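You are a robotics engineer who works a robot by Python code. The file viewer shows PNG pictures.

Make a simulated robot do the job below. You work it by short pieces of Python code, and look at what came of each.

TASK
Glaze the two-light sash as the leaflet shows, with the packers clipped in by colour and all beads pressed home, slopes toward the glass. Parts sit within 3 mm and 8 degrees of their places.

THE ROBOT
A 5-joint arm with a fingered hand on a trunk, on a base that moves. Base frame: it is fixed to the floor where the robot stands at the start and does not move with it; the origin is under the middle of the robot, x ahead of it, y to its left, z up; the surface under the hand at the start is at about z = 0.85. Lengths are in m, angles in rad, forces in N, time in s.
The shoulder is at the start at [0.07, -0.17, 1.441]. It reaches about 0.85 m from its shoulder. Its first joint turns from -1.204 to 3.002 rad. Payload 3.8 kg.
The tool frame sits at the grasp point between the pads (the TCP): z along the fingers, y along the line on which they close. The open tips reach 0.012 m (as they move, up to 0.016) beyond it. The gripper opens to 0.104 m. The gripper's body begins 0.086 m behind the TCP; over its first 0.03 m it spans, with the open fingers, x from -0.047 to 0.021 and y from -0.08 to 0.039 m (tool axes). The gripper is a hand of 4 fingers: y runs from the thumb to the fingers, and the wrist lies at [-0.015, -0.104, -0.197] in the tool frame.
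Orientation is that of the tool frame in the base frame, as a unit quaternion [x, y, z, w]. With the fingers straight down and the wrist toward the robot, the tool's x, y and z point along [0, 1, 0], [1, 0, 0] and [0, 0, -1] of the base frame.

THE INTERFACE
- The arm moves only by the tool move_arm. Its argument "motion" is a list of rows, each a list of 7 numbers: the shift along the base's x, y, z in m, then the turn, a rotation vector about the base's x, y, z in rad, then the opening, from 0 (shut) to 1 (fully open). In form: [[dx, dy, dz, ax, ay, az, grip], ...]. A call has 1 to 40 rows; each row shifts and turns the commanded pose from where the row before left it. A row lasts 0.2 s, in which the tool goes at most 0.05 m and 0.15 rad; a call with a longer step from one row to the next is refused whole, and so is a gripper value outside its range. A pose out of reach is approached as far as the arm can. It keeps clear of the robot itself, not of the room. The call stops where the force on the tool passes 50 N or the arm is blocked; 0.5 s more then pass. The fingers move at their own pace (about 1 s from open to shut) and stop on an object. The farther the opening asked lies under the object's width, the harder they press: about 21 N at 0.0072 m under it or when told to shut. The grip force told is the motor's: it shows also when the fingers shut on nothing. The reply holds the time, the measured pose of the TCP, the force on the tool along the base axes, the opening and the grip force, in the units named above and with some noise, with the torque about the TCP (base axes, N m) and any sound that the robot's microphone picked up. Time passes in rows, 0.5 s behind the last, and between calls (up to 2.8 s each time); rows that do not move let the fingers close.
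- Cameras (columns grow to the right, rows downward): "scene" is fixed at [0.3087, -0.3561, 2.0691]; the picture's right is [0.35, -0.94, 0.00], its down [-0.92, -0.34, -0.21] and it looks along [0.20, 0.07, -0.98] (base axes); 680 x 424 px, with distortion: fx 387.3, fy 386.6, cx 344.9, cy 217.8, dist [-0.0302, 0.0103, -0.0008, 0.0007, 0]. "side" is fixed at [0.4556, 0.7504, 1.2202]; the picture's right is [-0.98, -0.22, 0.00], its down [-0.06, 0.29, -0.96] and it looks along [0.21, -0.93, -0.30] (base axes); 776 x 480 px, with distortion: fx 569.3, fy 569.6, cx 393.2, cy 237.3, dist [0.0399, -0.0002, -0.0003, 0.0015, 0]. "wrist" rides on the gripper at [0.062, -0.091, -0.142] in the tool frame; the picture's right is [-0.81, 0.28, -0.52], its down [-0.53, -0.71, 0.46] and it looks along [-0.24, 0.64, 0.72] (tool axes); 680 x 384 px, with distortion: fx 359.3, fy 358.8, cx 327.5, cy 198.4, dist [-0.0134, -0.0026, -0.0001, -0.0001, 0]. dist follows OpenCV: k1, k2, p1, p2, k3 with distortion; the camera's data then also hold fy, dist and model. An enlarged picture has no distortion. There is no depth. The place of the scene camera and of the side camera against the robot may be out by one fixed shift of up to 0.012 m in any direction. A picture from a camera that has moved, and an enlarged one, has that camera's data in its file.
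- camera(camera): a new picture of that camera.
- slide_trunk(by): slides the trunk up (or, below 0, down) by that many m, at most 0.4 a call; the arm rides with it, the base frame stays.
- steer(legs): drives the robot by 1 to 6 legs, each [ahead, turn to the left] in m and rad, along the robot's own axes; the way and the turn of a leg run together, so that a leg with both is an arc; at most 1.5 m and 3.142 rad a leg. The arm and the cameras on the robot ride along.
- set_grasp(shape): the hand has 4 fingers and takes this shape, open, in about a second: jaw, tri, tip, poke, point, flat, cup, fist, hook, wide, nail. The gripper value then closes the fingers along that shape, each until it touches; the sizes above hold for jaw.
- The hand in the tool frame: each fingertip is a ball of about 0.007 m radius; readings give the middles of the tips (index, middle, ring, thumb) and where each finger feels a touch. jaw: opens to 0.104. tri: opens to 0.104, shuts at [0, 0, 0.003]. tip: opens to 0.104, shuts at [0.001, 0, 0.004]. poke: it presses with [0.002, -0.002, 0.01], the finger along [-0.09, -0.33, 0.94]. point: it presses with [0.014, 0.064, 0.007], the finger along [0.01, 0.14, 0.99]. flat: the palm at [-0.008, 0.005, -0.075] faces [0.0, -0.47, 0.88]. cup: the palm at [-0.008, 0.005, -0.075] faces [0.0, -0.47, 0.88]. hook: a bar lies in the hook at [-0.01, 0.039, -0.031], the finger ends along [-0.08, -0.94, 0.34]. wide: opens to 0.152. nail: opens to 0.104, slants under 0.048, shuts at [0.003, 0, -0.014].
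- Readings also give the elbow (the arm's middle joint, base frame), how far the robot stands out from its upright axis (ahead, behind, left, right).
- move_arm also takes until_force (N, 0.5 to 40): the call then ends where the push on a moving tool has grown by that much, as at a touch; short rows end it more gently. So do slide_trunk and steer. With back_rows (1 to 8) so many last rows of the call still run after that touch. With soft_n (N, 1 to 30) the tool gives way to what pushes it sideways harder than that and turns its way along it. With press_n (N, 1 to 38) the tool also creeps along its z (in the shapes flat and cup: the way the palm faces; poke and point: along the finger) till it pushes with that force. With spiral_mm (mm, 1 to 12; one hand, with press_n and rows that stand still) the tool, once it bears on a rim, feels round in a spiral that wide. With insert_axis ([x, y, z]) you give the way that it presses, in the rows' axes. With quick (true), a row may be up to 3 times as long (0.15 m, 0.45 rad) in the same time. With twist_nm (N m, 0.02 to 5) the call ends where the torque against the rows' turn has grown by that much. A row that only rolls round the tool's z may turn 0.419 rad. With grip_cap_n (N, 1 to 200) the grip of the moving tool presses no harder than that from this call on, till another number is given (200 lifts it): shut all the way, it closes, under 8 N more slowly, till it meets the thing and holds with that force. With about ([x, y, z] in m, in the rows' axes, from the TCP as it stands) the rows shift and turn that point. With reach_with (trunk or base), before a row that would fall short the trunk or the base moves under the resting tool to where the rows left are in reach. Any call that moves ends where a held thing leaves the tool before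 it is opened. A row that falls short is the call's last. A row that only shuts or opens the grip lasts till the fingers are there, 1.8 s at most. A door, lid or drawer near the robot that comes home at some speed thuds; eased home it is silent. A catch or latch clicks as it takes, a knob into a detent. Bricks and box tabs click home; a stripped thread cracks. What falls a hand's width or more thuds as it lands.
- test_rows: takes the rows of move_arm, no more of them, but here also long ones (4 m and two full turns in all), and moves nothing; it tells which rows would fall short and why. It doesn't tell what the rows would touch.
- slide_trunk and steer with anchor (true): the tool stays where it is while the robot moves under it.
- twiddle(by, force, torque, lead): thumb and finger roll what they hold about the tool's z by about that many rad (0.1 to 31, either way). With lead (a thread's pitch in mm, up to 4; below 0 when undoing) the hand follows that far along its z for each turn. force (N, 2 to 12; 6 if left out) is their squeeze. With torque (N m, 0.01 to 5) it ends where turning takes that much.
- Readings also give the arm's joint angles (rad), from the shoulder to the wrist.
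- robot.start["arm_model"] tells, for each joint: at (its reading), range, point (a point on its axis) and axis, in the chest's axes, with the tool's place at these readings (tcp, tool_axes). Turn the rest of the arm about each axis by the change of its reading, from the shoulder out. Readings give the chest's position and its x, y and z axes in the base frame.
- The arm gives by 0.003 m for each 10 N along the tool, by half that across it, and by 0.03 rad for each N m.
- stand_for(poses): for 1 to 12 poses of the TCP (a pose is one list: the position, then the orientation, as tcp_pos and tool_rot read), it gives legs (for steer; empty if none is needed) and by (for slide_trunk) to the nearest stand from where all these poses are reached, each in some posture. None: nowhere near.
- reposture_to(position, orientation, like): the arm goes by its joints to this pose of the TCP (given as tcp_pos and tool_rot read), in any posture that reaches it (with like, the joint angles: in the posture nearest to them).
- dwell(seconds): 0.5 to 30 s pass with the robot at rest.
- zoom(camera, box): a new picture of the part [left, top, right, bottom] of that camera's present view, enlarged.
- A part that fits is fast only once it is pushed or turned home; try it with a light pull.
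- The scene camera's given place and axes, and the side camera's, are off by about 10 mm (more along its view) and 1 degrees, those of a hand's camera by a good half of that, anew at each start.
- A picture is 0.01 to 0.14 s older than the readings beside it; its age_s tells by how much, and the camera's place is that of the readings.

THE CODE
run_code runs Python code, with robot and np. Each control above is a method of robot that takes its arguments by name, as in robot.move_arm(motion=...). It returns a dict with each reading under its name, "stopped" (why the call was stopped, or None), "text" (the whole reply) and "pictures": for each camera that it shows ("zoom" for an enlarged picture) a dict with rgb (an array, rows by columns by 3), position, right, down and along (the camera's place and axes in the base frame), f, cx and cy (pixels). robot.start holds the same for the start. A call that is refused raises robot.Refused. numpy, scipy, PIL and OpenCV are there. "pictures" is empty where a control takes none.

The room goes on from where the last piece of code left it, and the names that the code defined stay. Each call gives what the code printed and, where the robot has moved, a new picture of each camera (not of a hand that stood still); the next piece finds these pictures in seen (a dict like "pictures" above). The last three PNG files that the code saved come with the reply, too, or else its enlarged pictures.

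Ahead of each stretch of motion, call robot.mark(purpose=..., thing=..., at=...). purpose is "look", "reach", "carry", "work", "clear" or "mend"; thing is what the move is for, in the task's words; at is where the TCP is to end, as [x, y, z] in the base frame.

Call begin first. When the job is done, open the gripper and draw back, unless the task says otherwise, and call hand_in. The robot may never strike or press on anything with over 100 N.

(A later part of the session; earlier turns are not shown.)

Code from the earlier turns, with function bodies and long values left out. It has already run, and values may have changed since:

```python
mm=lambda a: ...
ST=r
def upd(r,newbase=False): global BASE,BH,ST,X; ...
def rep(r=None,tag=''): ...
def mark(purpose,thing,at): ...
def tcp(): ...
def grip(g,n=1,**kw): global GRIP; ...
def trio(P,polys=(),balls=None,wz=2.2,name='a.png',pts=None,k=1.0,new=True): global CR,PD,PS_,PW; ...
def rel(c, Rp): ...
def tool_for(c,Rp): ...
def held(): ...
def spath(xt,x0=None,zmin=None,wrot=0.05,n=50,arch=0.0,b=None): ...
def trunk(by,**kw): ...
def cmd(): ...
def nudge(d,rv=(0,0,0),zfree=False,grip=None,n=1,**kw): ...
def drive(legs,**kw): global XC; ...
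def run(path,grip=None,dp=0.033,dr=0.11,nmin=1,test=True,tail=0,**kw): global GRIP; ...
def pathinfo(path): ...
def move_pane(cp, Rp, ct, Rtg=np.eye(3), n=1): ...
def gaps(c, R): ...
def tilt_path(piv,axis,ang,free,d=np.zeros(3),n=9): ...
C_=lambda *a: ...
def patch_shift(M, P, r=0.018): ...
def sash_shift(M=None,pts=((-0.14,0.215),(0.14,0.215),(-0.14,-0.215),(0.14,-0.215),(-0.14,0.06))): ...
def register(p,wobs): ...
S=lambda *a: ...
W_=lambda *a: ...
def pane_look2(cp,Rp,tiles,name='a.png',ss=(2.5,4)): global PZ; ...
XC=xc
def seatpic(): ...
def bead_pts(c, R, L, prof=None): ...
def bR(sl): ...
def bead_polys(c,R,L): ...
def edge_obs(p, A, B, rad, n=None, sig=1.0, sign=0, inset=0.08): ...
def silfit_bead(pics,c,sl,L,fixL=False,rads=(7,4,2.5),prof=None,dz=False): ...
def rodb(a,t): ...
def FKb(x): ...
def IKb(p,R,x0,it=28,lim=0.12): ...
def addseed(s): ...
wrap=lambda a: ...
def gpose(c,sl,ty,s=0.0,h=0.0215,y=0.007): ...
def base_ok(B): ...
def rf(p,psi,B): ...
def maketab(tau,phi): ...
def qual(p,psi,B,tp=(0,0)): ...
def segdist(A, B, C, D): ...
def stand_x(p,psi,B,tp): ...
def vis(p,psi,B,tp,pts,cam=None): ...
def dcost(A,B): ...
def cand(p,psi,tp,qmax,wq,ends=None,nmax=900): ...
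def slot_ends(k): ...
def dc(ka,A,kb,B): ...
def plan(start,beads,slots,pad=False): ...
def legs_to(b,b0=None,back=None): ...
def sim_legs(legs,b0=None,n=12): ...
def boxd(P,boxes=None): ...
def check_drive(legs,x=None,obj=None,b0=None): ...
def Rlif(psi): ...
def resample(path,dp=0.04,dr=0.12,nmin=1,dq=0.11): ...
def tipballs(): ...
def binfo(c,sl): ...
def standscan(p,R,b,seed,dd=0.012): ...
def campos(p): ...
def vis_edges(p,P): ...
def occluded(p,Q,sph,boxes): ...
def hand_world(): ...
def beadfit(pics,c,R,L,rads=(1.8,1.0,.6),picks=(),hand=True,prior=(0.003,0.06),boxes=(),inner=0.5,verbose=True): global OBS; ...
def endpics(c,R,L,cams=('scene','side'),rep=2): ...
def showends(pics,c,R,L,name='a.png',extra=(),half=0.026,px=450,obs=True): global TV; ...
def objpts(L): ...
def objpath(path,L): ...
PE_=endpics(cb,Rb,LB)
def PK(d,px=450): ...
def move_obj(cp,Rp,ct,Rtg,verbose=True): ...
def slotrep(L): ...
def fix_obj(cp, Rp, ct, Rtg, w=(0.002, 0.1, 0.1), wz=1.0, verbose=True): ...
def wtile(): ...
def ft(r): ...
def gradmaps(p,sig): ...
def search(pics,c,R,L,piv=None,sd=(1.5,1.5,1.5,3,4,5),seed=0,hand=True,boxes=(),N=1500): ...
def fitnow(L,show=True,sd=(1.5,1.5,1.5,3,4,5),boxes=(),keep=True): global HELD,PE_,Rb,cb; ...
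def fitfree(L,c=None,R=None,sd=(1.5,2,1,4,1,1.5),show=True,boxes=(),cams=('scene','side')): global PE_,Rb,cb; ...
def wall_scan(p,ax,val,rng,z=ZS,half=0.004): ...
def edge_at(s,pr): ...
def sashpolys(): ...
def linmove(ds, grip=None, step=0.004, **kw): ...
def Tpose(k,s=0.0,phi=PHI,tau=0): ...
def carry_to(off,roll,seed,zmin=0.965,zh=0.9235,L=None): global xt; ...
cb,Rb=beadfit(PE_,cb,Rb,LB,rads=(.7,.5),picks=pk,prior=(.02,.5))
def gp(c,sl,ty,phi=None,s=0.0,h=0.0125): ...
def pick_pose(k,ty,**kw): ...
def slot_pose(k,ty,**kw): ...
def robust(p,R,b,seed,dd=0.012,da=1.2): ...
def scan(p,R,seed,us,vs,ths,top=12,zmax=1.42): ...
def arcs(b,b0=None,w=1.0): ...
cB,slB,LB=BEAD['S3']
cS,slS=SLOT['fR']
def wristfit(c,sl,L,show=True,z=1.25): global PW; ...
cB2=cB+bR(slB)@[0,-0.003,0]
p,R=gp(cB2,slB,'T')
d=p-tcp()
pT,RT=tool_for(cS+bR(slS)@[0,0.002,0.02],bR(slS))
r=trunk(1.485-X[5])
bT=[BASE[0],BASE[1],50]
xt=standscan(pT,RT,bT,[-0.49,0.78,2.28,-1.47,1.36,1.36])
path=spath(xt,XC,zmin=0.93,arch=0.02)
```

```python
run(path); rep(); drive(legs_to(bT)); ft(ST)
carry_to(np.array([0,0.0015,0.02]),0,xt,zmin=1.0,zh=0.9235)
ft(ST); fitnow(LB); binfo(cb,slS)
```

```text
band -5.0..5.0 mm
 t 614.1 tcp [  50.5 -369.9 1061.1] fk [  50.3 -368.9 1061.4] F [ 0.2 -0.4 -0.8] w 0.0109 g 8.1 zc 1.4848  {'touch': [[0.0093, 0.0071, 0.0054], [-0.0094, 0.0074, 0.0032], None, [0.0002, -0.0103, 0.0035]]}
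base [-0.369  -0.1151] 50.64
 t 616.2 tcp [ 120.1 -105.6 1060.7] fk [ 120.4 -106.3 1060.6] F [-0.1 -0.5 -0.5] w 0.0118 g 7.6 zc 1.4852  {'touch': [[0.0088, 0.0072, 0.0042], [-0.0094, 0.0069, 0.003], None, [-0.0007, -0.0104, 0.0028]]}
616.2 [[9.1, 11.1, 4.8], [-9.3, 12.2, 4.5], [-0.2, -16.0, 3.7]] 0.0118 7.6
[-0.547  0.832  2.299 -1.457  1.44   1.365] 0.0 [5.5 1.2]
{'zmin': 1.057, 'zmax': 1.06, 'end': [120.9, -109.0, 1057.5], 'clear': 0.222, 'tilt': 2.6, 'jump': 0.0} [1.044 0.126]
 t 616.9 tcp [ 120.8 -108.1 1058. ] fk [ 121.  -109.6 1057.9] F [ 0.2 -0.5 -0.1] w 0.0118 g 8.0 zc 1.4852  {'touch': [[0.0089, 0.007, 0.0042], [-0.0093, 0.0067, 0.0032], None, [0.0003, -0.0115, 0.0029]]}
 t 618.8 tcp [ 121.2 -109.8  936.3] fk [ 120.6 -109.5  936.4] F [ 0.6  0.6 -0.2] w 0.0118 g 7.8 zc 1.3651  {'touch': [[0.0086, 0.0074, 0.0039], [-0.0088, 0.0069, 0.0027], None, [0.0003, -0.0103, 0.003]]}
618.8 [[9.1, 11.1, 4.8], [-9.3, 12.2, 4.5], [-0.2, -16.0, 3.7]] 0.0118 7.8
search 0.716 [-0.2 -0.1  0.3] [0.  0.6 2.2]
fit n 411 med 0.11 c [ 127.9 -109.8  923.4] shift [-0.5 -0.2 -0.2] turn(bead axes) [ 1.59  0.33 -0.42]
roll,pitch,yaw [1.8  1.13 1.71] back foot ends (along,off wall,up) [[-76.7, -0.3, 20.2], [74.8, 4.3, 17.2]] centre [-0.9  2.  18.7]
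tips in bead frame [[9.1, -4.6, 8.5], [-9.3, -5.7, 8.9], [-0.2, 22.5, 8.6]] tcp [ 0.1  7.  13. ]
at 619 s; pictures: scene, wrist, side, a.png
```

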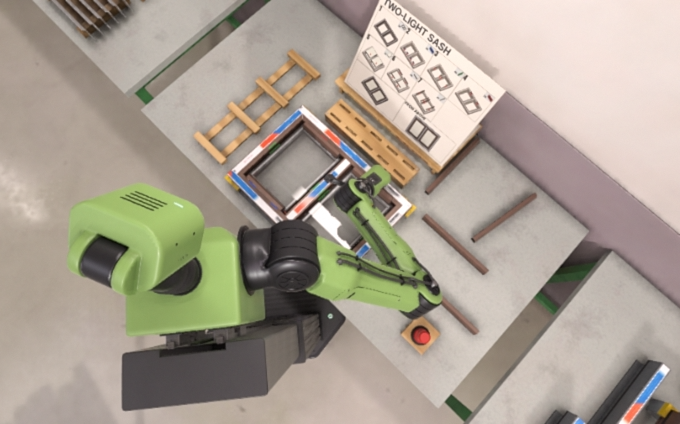

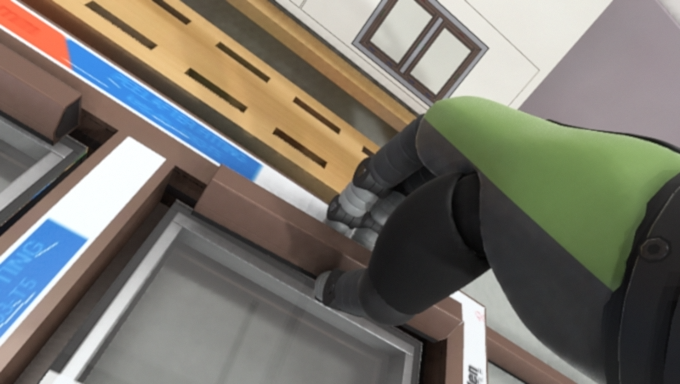

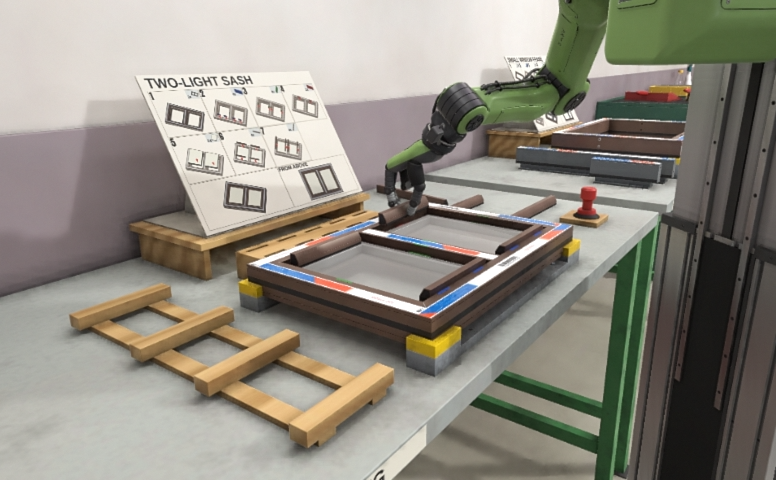

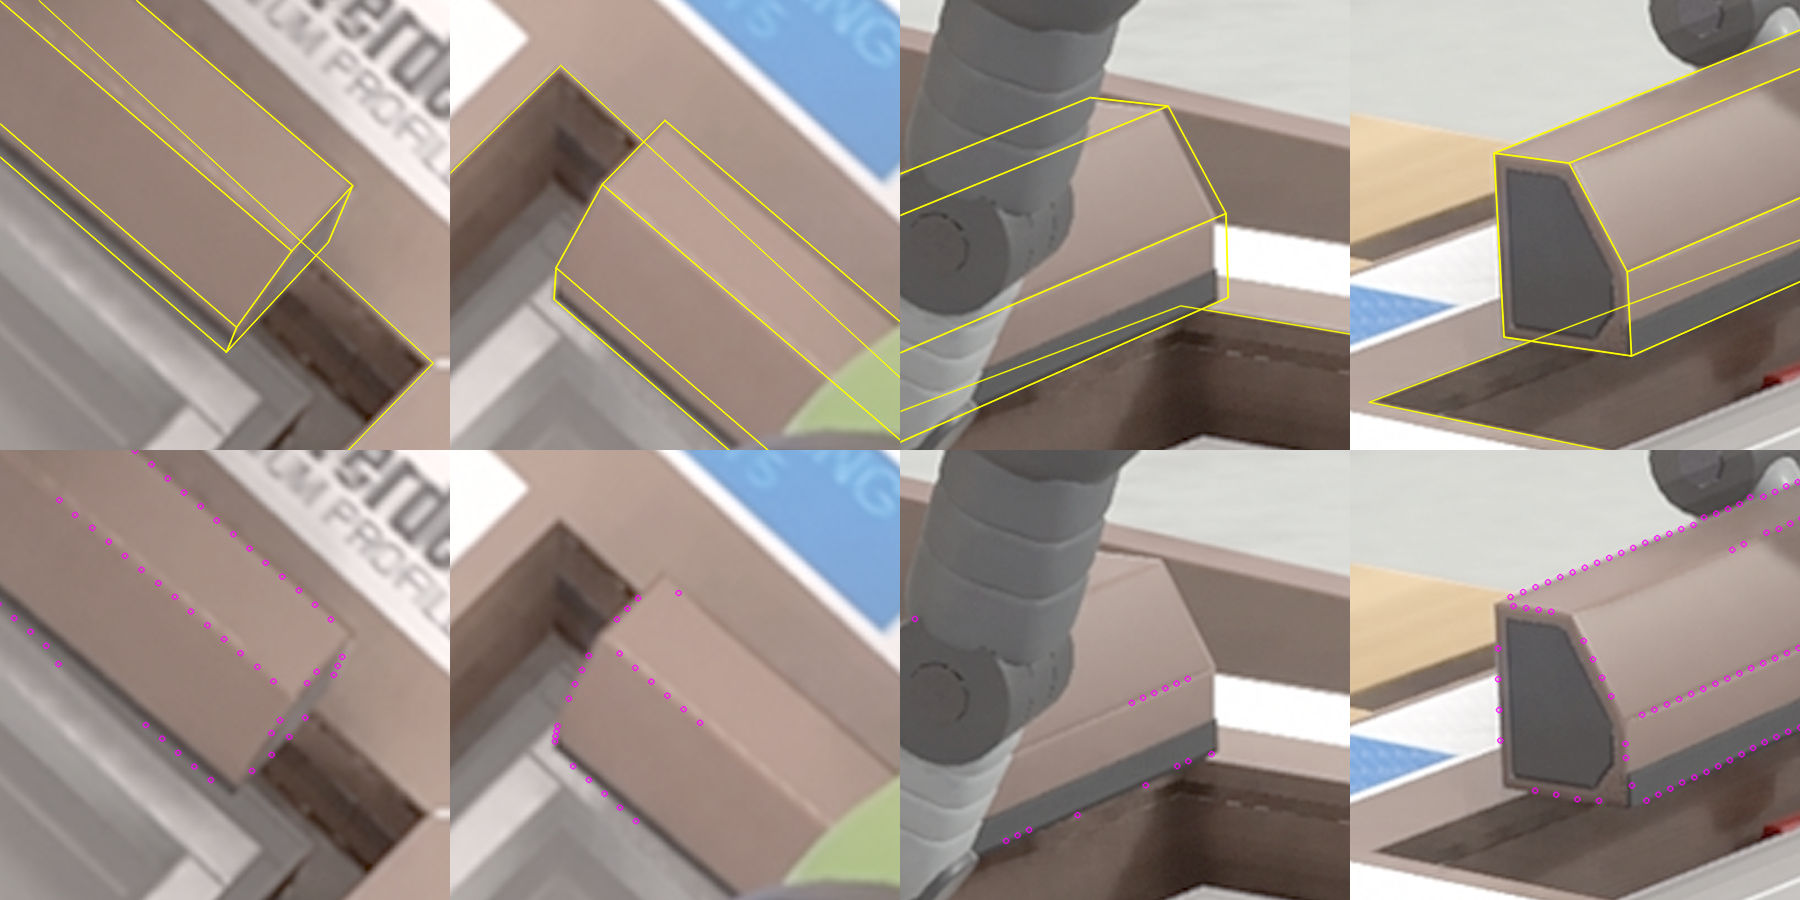

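```python
cb,Rb=beadfit(PE_,cb,Rb,LB,rads=(1.0,.6),picks=PK([(2,3,1215,217),(2,4,1217,300),(2,2,1160,110)])); slotrep(LB); HELD=rel(cb,Rb)
path=fix_obj(cb,Rb,cS+bR(slS)@[0,0.0015,0.0165],bR(slS),w=(0.01,0.1,0.1),wz=0.3)
showends(PE_,cb,Rb,LB,extra=sashpolys())
```

```text
fit n 373 med 0.15 c [ 128.6 -109.6  923.3] shift [ 0.7  0.2 -0.1] turn(bead axes) [-1.45 -0.18  0.51]
roll,pitch,yaw [0.37 0.92 2.23] back foot ends (along,off wall,up) [[-76.5, -1.7, 19.8], [75.0, 4.2, 17.4]] centre [-0.8  1.3 18.6]
q [-0.54  0.81  2.29 -1.47  1.46] err [ 0. -0.  0.] rot err [ 0.75 -0.    0.  ] tcp move [-0.1  0.9 -2. ] zmin 921.2
at 619 s; pictures: a.png
```

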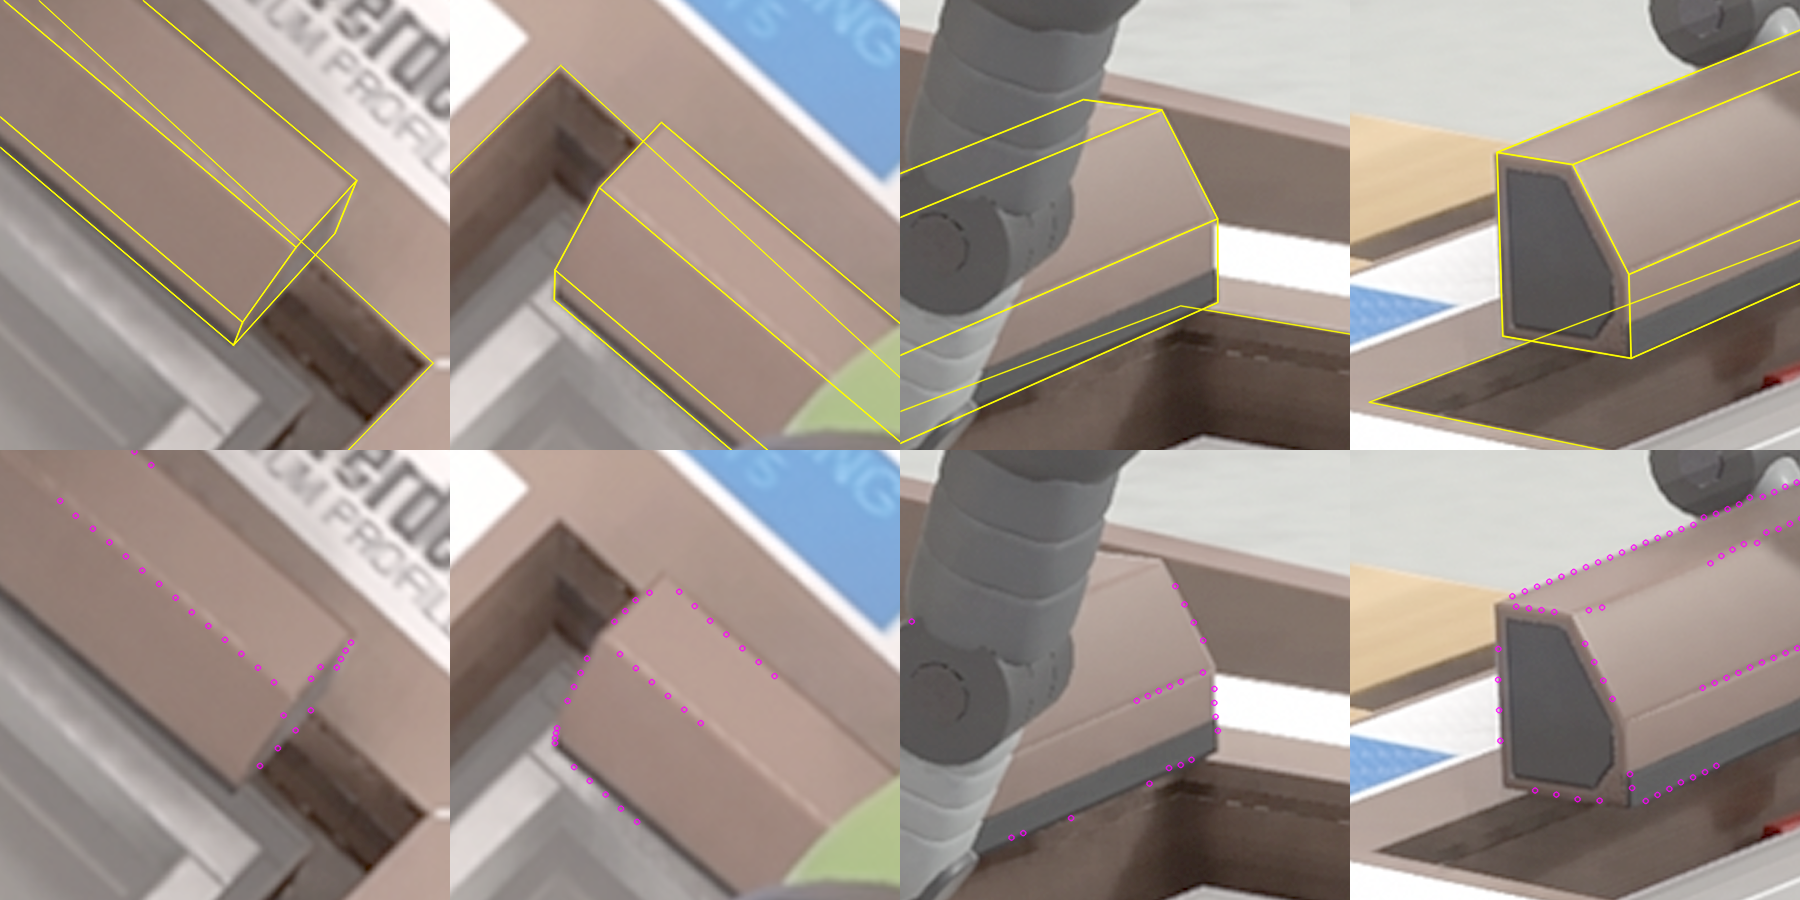

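```python
run(path,nmin=2); rep()
fitnow(LB,sd=(1,1,1,2,1,1.5)); binfo(cb,slS)
```

```text
t 619.6 tcp [ 121.3 -109.2  935.4] fk [ 120.7 -109.   935.3] F [-0.3 -1.   0.2] w 0.0118 g 7.8 zc 1.3653  {'touch': [[0.0081, 0.0056, 0.004], [-0.0086, 0.0076, 0.003], None, [-0.0008, -0.0114, 0.0033]]}
search 0.724 [-0.4  1.7 -0.6] [-1.4  0.5  0.9]
fit n 420 med 0.13 c [ 127.5 -109.8  921.9] shift [ 0.2 -0.2  0. ] turn(bead axes) [-0.23  0.28 -0.15]
roll,pitch,yaw [-0.98  0.75  0.72] back foot ends (along,off wall,up) [[-76.7, 1.5, 18.2], [74.9, 3.4, 16.2]] centre [-0.9  2.4 17.2]
tips in bead frame [[7.9, -4.1, 9.5], [-8.9, -5.8, 10.8], [-0.2, 23.5, 10.1]] tcp [ 0.7  6.5 13.4]
at 620 s; pictures: scene, wrist, side, a.png
```

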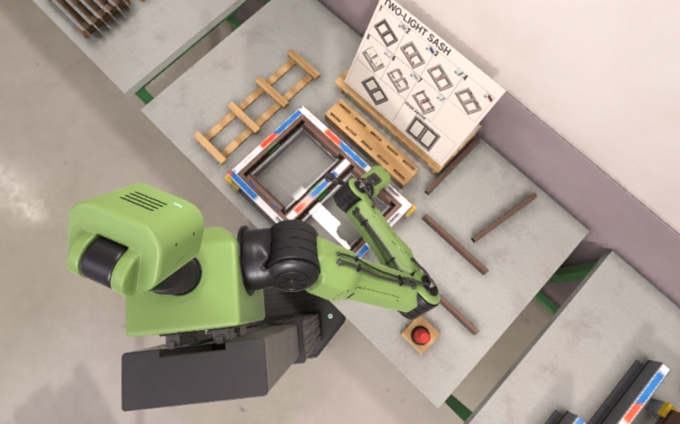

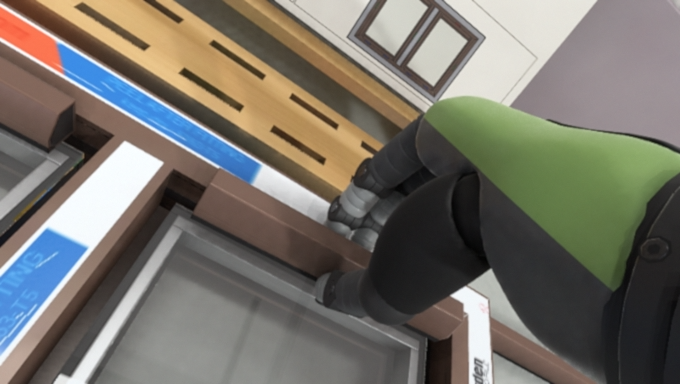

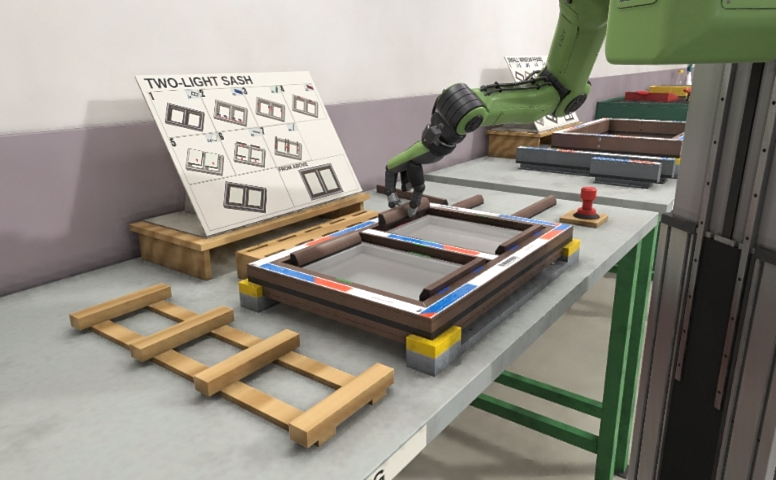

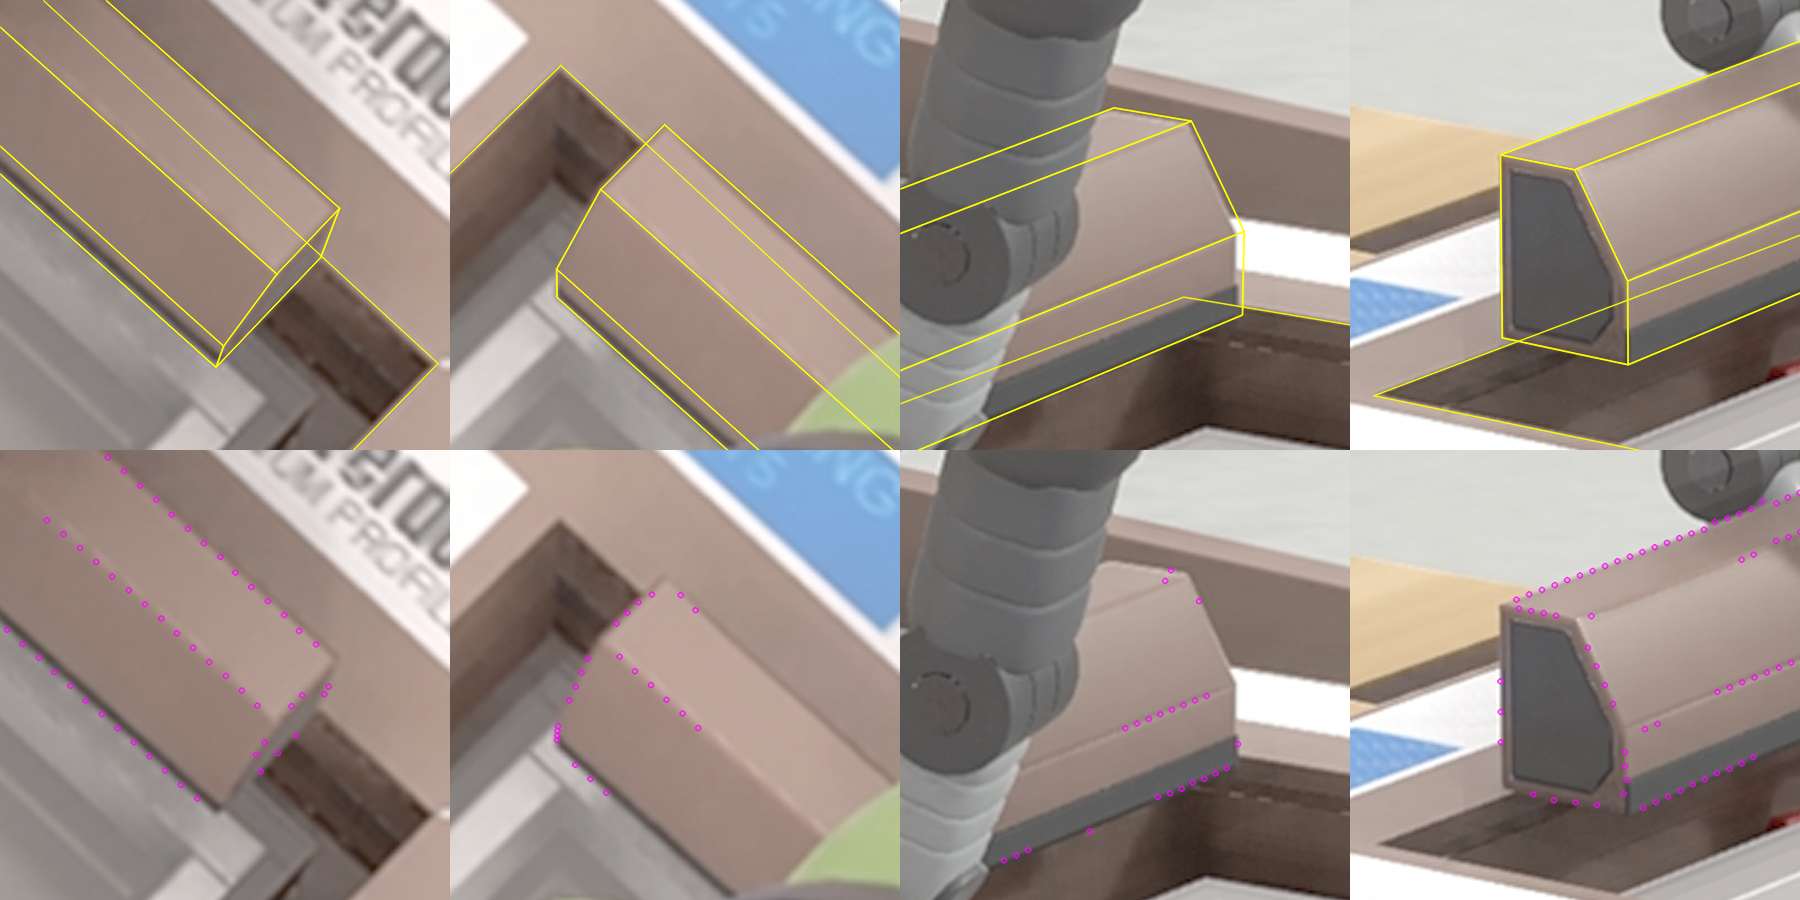

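```python
r=trunk(-0.009,until_force=3); rep(); ft(r)
fitnow(LB,sd=(1,1,1,2,1,1.5)); binfo(cb,slS)
```

```text
t 620.8 tcp [ 122.  -108.3  928.6] fk [ 121.3 -109.6  929.9] F [-0.8 -0.5  1.3] w 0.0119 g 7.5 zc 1.3586 the force on the tool changed by as much as was asked; the commanded pose is now the measured one {'touch': [[0.0082, 0.0068, 0.0056], [-0.0084, 0.0076, 0.0033], None, [-0.001, -0.0111, 0.0032]]}
620.8 [[7.7, 9.8, 4.4], [-9.0, 12.3, 3.0], [-1.5, -17.4, 2.7]] 0.0119 7.5
search 0.76 [-0.2  0.1  1.4] [-0.5 -0.5  0.4]
fit n 459 med 0.1 c [ 128.1 -109.8  917.2] shift [-0.1 -0.2 -0. ] turn(bead axes) [ 0.64  0.05 -0.04]
roll,pitch,yaw [-0.89  0.41  0.83] back foot ends (along,off wall,up) [[-76.8, 0.7, 13.1], [74.9, 2.9, 12.0]] centre [-0.9  1.8 12.5]
tips in bead frame [[8.8, -4.2, 7.4], [-8.0, -5.9, 8.7], [0.8, 23.4, 8.0]] tcp [ 0.9  6.5 12. ]
at 621 s; pictures: scene, wrist, side, a.png
```

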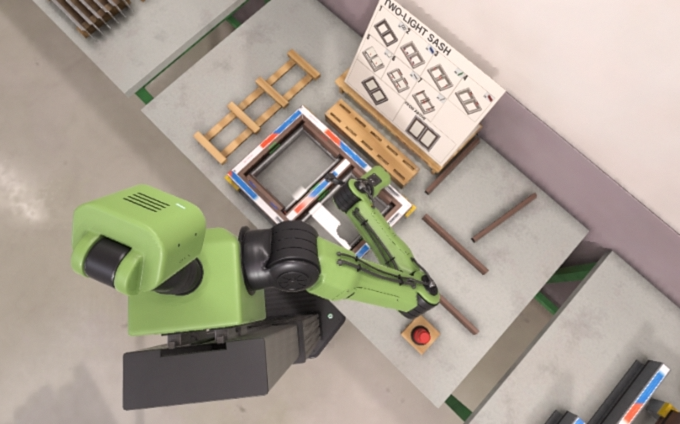

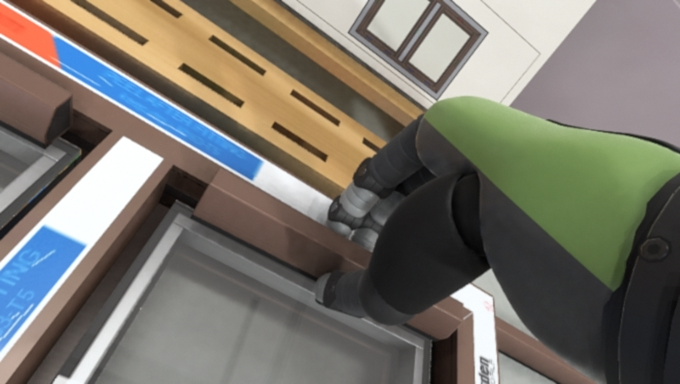

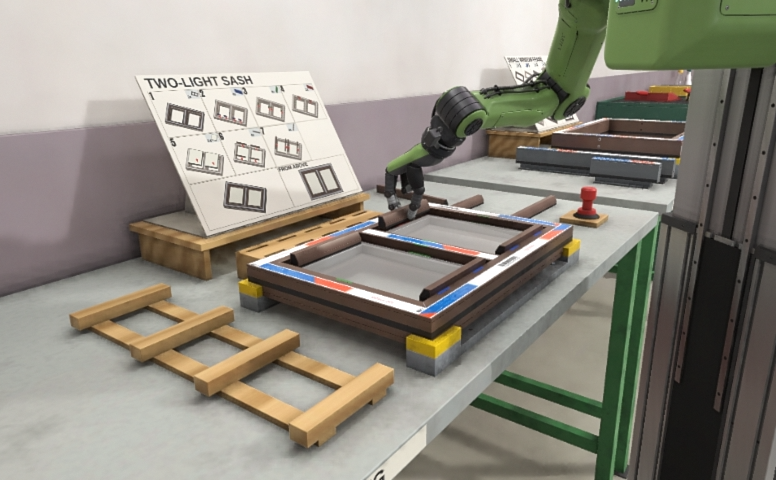

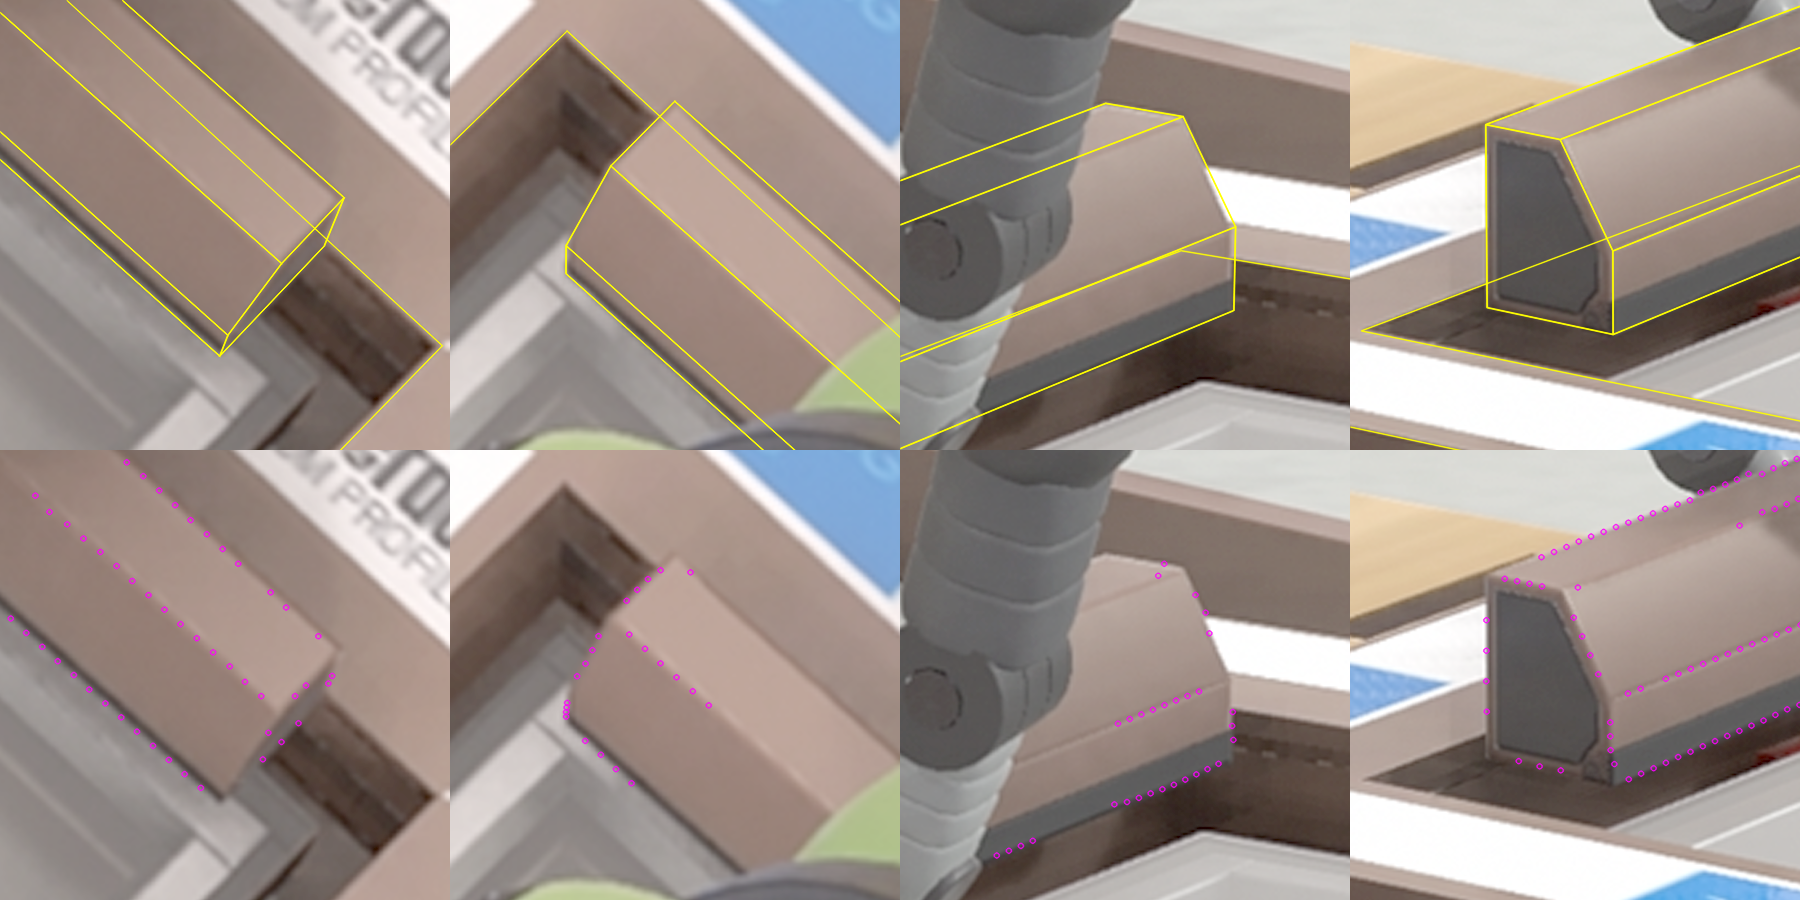

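```python
r=grip(0.23); rep(); ft(r)
fitfree(LB); binfo(cS,slS)
```

```text
t 622.0 tcp [ 121.7 -108.1  928.5] fk [ 121.4 -108.6  929.9] F [ 1.1 -0.4 -0.1] w 0.0211 g 0.0 zc 1.3585  
622.0 [[8.0, 17.1, 4.5], [-9.1, 16.9, 3.4], [-1.1, -22.1, 3.0]] 0.0211 0.0
search 0.816 [0.4 1.3 0.9] [-1.9  0.3  1.6]
fit n 479 med 0.09 c [ 126.6 -108.4  905.6] shift [-0.  0. -0.] turn(bead axes) [ 0.93 -0.25  0.15]
roll,pitch,yaw [-0.92  0.02  1.72] back foot ends (along,off wall,up) [[-75.3, 1.1, 1.0], [76.3, 5.6, 0.9]] centre [0.5 3.3 0.9]
tips in bead frame [[8.1, -9.4, 20.0], [-8.9, -8.5, 20.9], [0.6, 30.2, 20.0]] tcp [ 0.5  8.3 24.5]
at 622 s; pictures: scene, wrist, side, a.png
```

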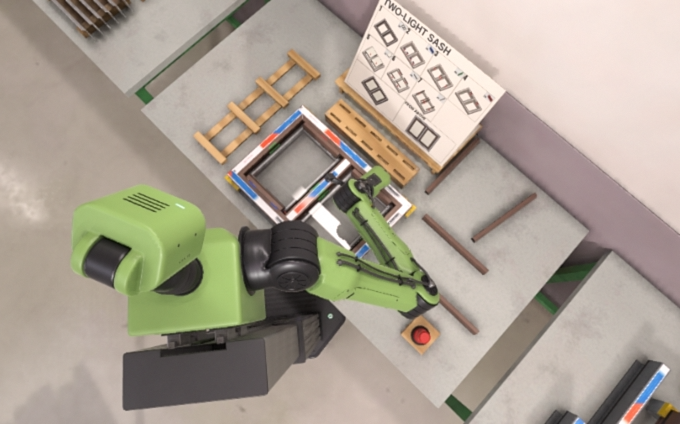

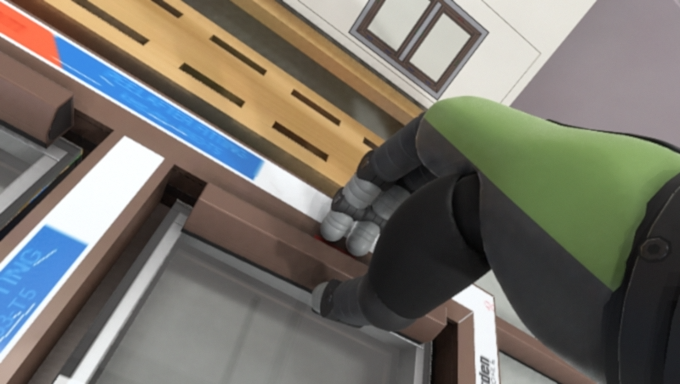

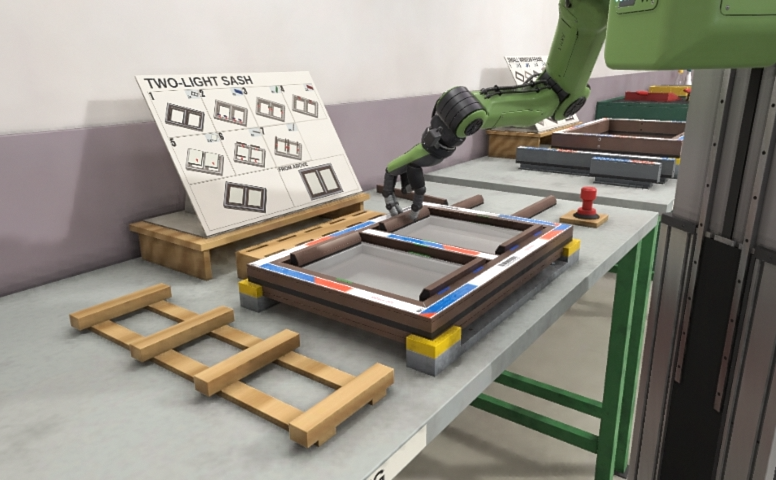

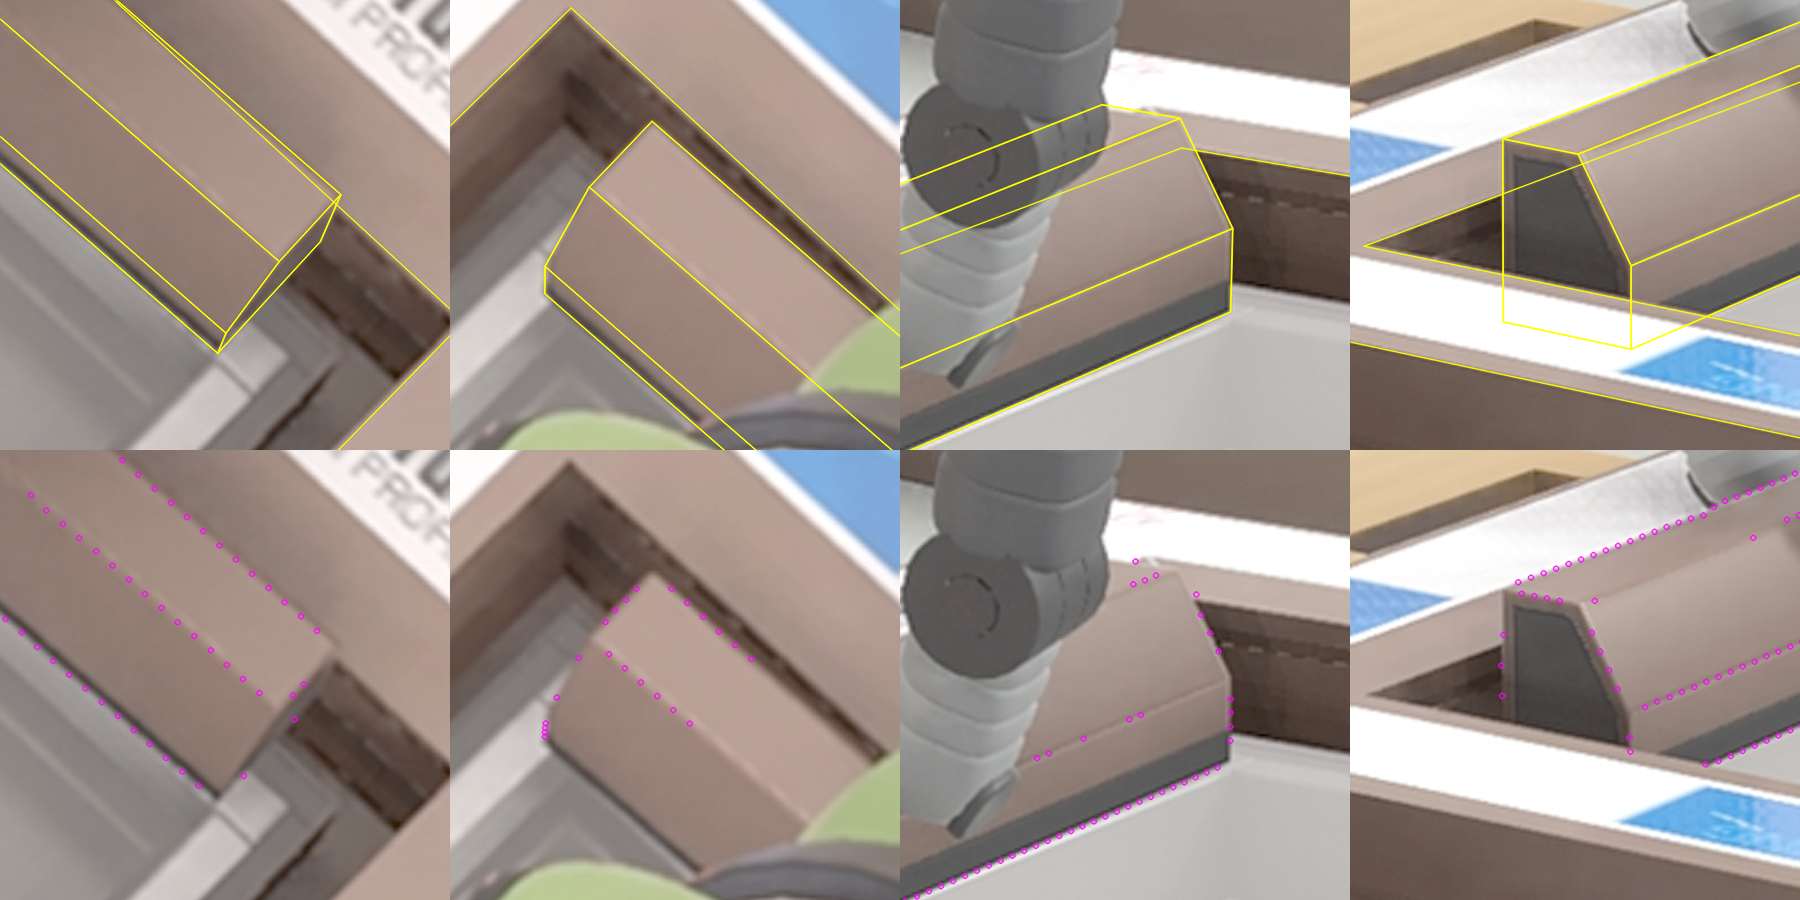

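```python
d=bR(slS)@np.array([0,-0.0098,0.0006]); mark('work','short bead',tcp()+d)
r=linmove([d],step=0.004); rep(); ft(r)
fitfree(LB); binfo(cS,slS)
```

```text
lean change [-0.8 -0.2  0.1]
   band -5.0..5.0 mm
 t 623.2 tcp [ 132.  -110.   929.8] fk [ 131.4 -108.2  929.9] F [-0.8 -0.7  0.8] w 0.023 g 0.0 zc 1.3588  {'touch': [None, None, None, [-0.0002, -0.0163, 0.0082]]}
623.2 [[7.8, 19.4, 3.6], [-9.0, 17.9, 3.3], [-0.2, -21.0, 3.9]] 0.023 0.0
search 0.825 [ 0.4 -1.3  0.4] [ 0.6 -0.1 -0.1]
fit n 477 med 0.11 c [ 129.3 -108.4  905.1] shift [ 0.1  0.1 -0. ] turn(bead axes) [1.26 0.1  0.08]
roll,pitch,yaw [ 1.87  0.01 -0.05] back foot ends (along,off wall,up) [[-75.4, 0.7, 0.4], [76.3, 0.6, 0.3]] centre [0.5 0.6 0.4]
tips in bead frame [[5.9, -22.0, 22.6], [-10.9, -19.8, 22.6], [-0.4, 18.7, 20.1]] tcp [-0.3 -1.8 25.2]
at 623 s; pictures: scene, wrist, side, a.png
```

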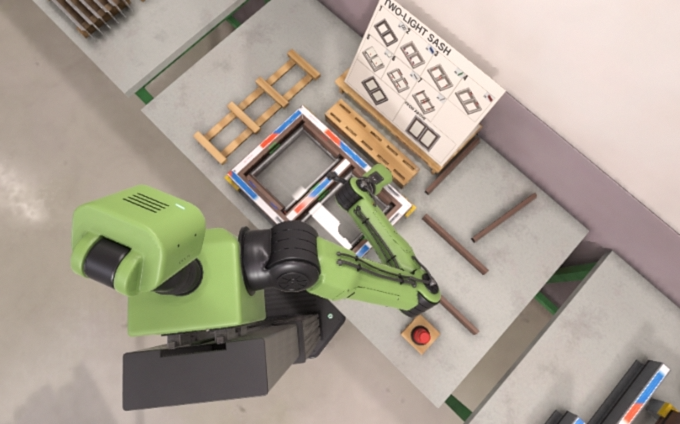

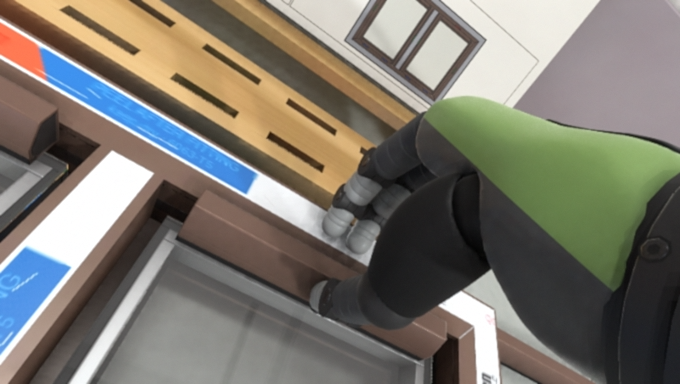

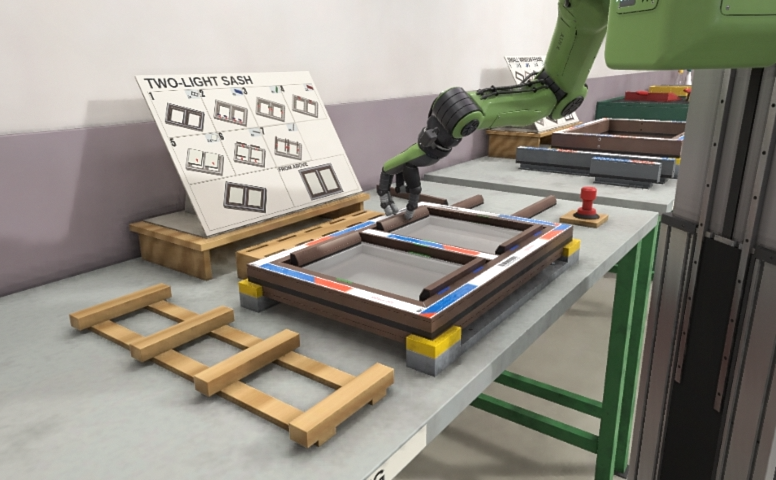

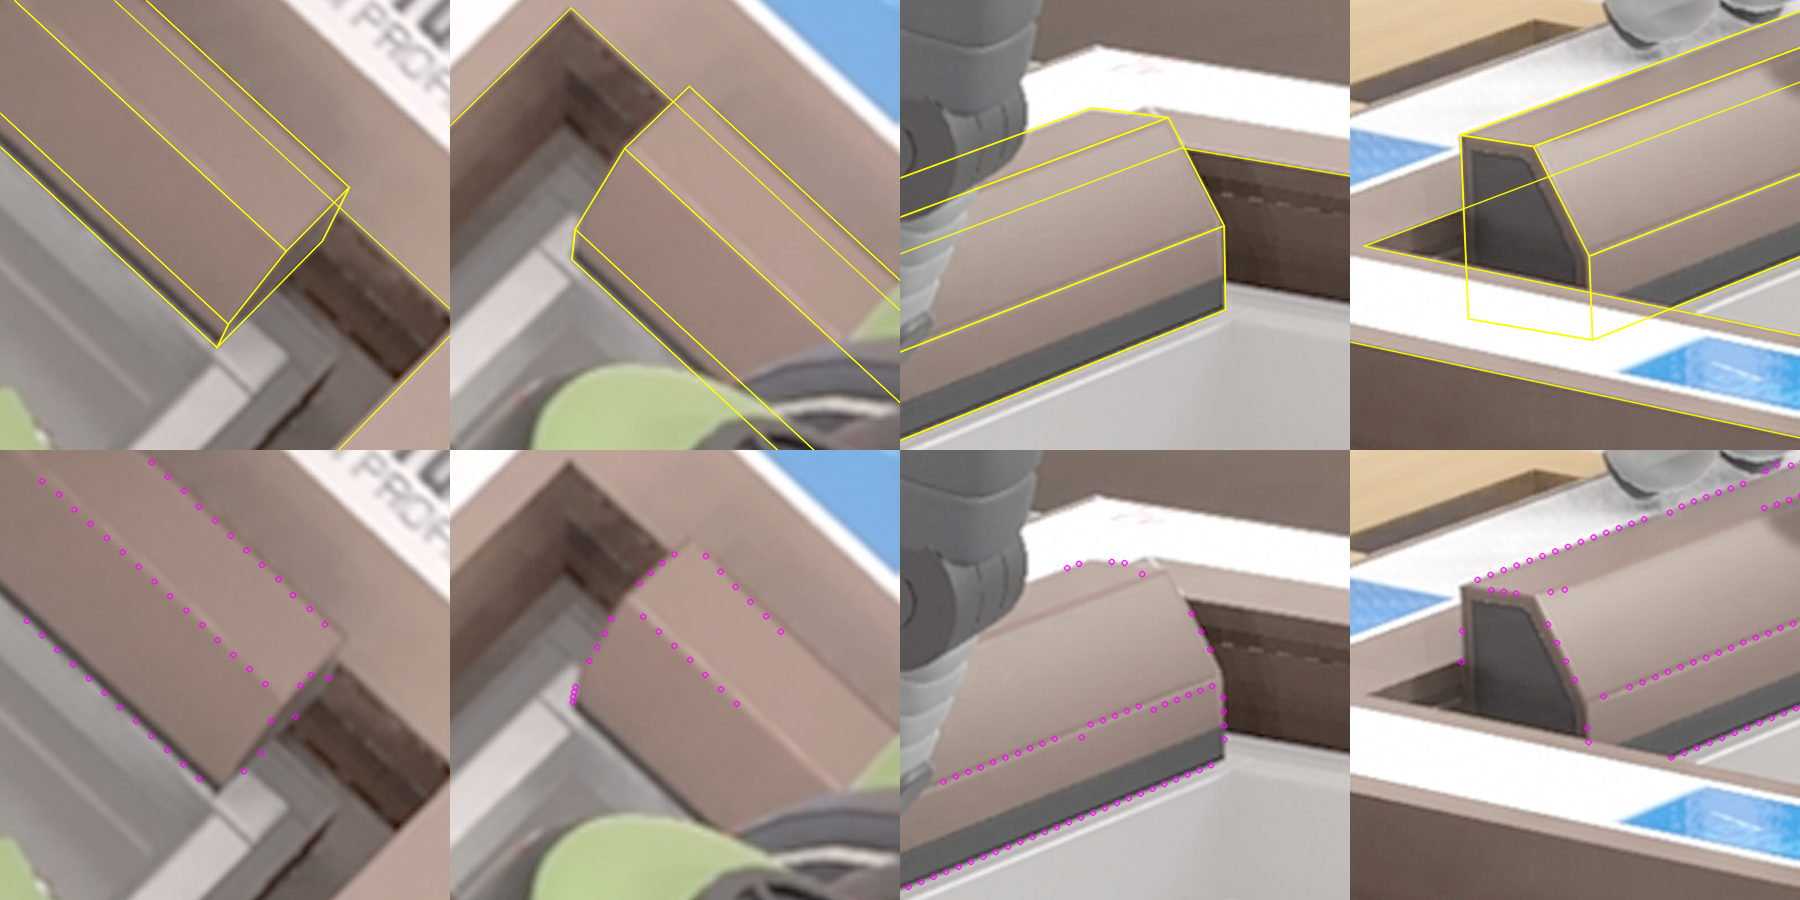

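```python
def press(off=0.0045,zup=0.0365,F=14,along=0.0):
    t=(tcp()-cS)@bR(slS); d=bR(slS)@(np.array([along,off,zup])-t); mark('work','short bead' if LB<.2 else 'long bead',tcp()+d-[0,0,.005])
    linmove([d],step=0.007); r=grip(0,grip_cap_n=200); binfo(cS,slS)
    r=trunk(-0.010,until_force=F); rep(); binfo(cS,slS); return r
r=press(); fitfree(LB)
```

```text
lean change [-0.4 -0.1  0.1]
   band -5.0..5.0 mm
tips in bead frame [[8.7, 2.4, 33.3], [-9.3, 1.4, 34.3], [0.5, 8.5, 34.8]] tcp [ 0.2  5.1 37.2]
   >> heard: snap
 t 627.3 tcp [ 123.9 -108.   935.9] fk [ 124.8 -107.8  936.9] F [ 0.  -0.3  3.6] w 0.0 g 20.6 zc 1.3496 the force on the tool changed by as much as was asked; the commanded pose is now the measured one {'heard': 'snap'}
tips in bead frame [[9.4, 1.9, 26.3], [-9.0, 7.2, 30.2], [2.0, 4.8, 31.1]] tcp [ 1.   5.6 31.7]
search 0.823 [ 0.  -1.5  0.7] [ 0.5  0.  -0.1]
fit n 453 med 0.1 c [ 129.4 -108.7  905.7] shift [0.1 0.1 0.3] turn(bead axes) [0.34 0.1  0.01]
roll,pitch,yaw [ 0.83  0.15 -0.05] back foot ends (along,off wall,up) [[-75.7, 0.5, 1.2], [75.9, 0.4, 0.8]] centre [0.1 0.5 1. ]
at 627 s; pictures: scene, wrist, side, a.png
```

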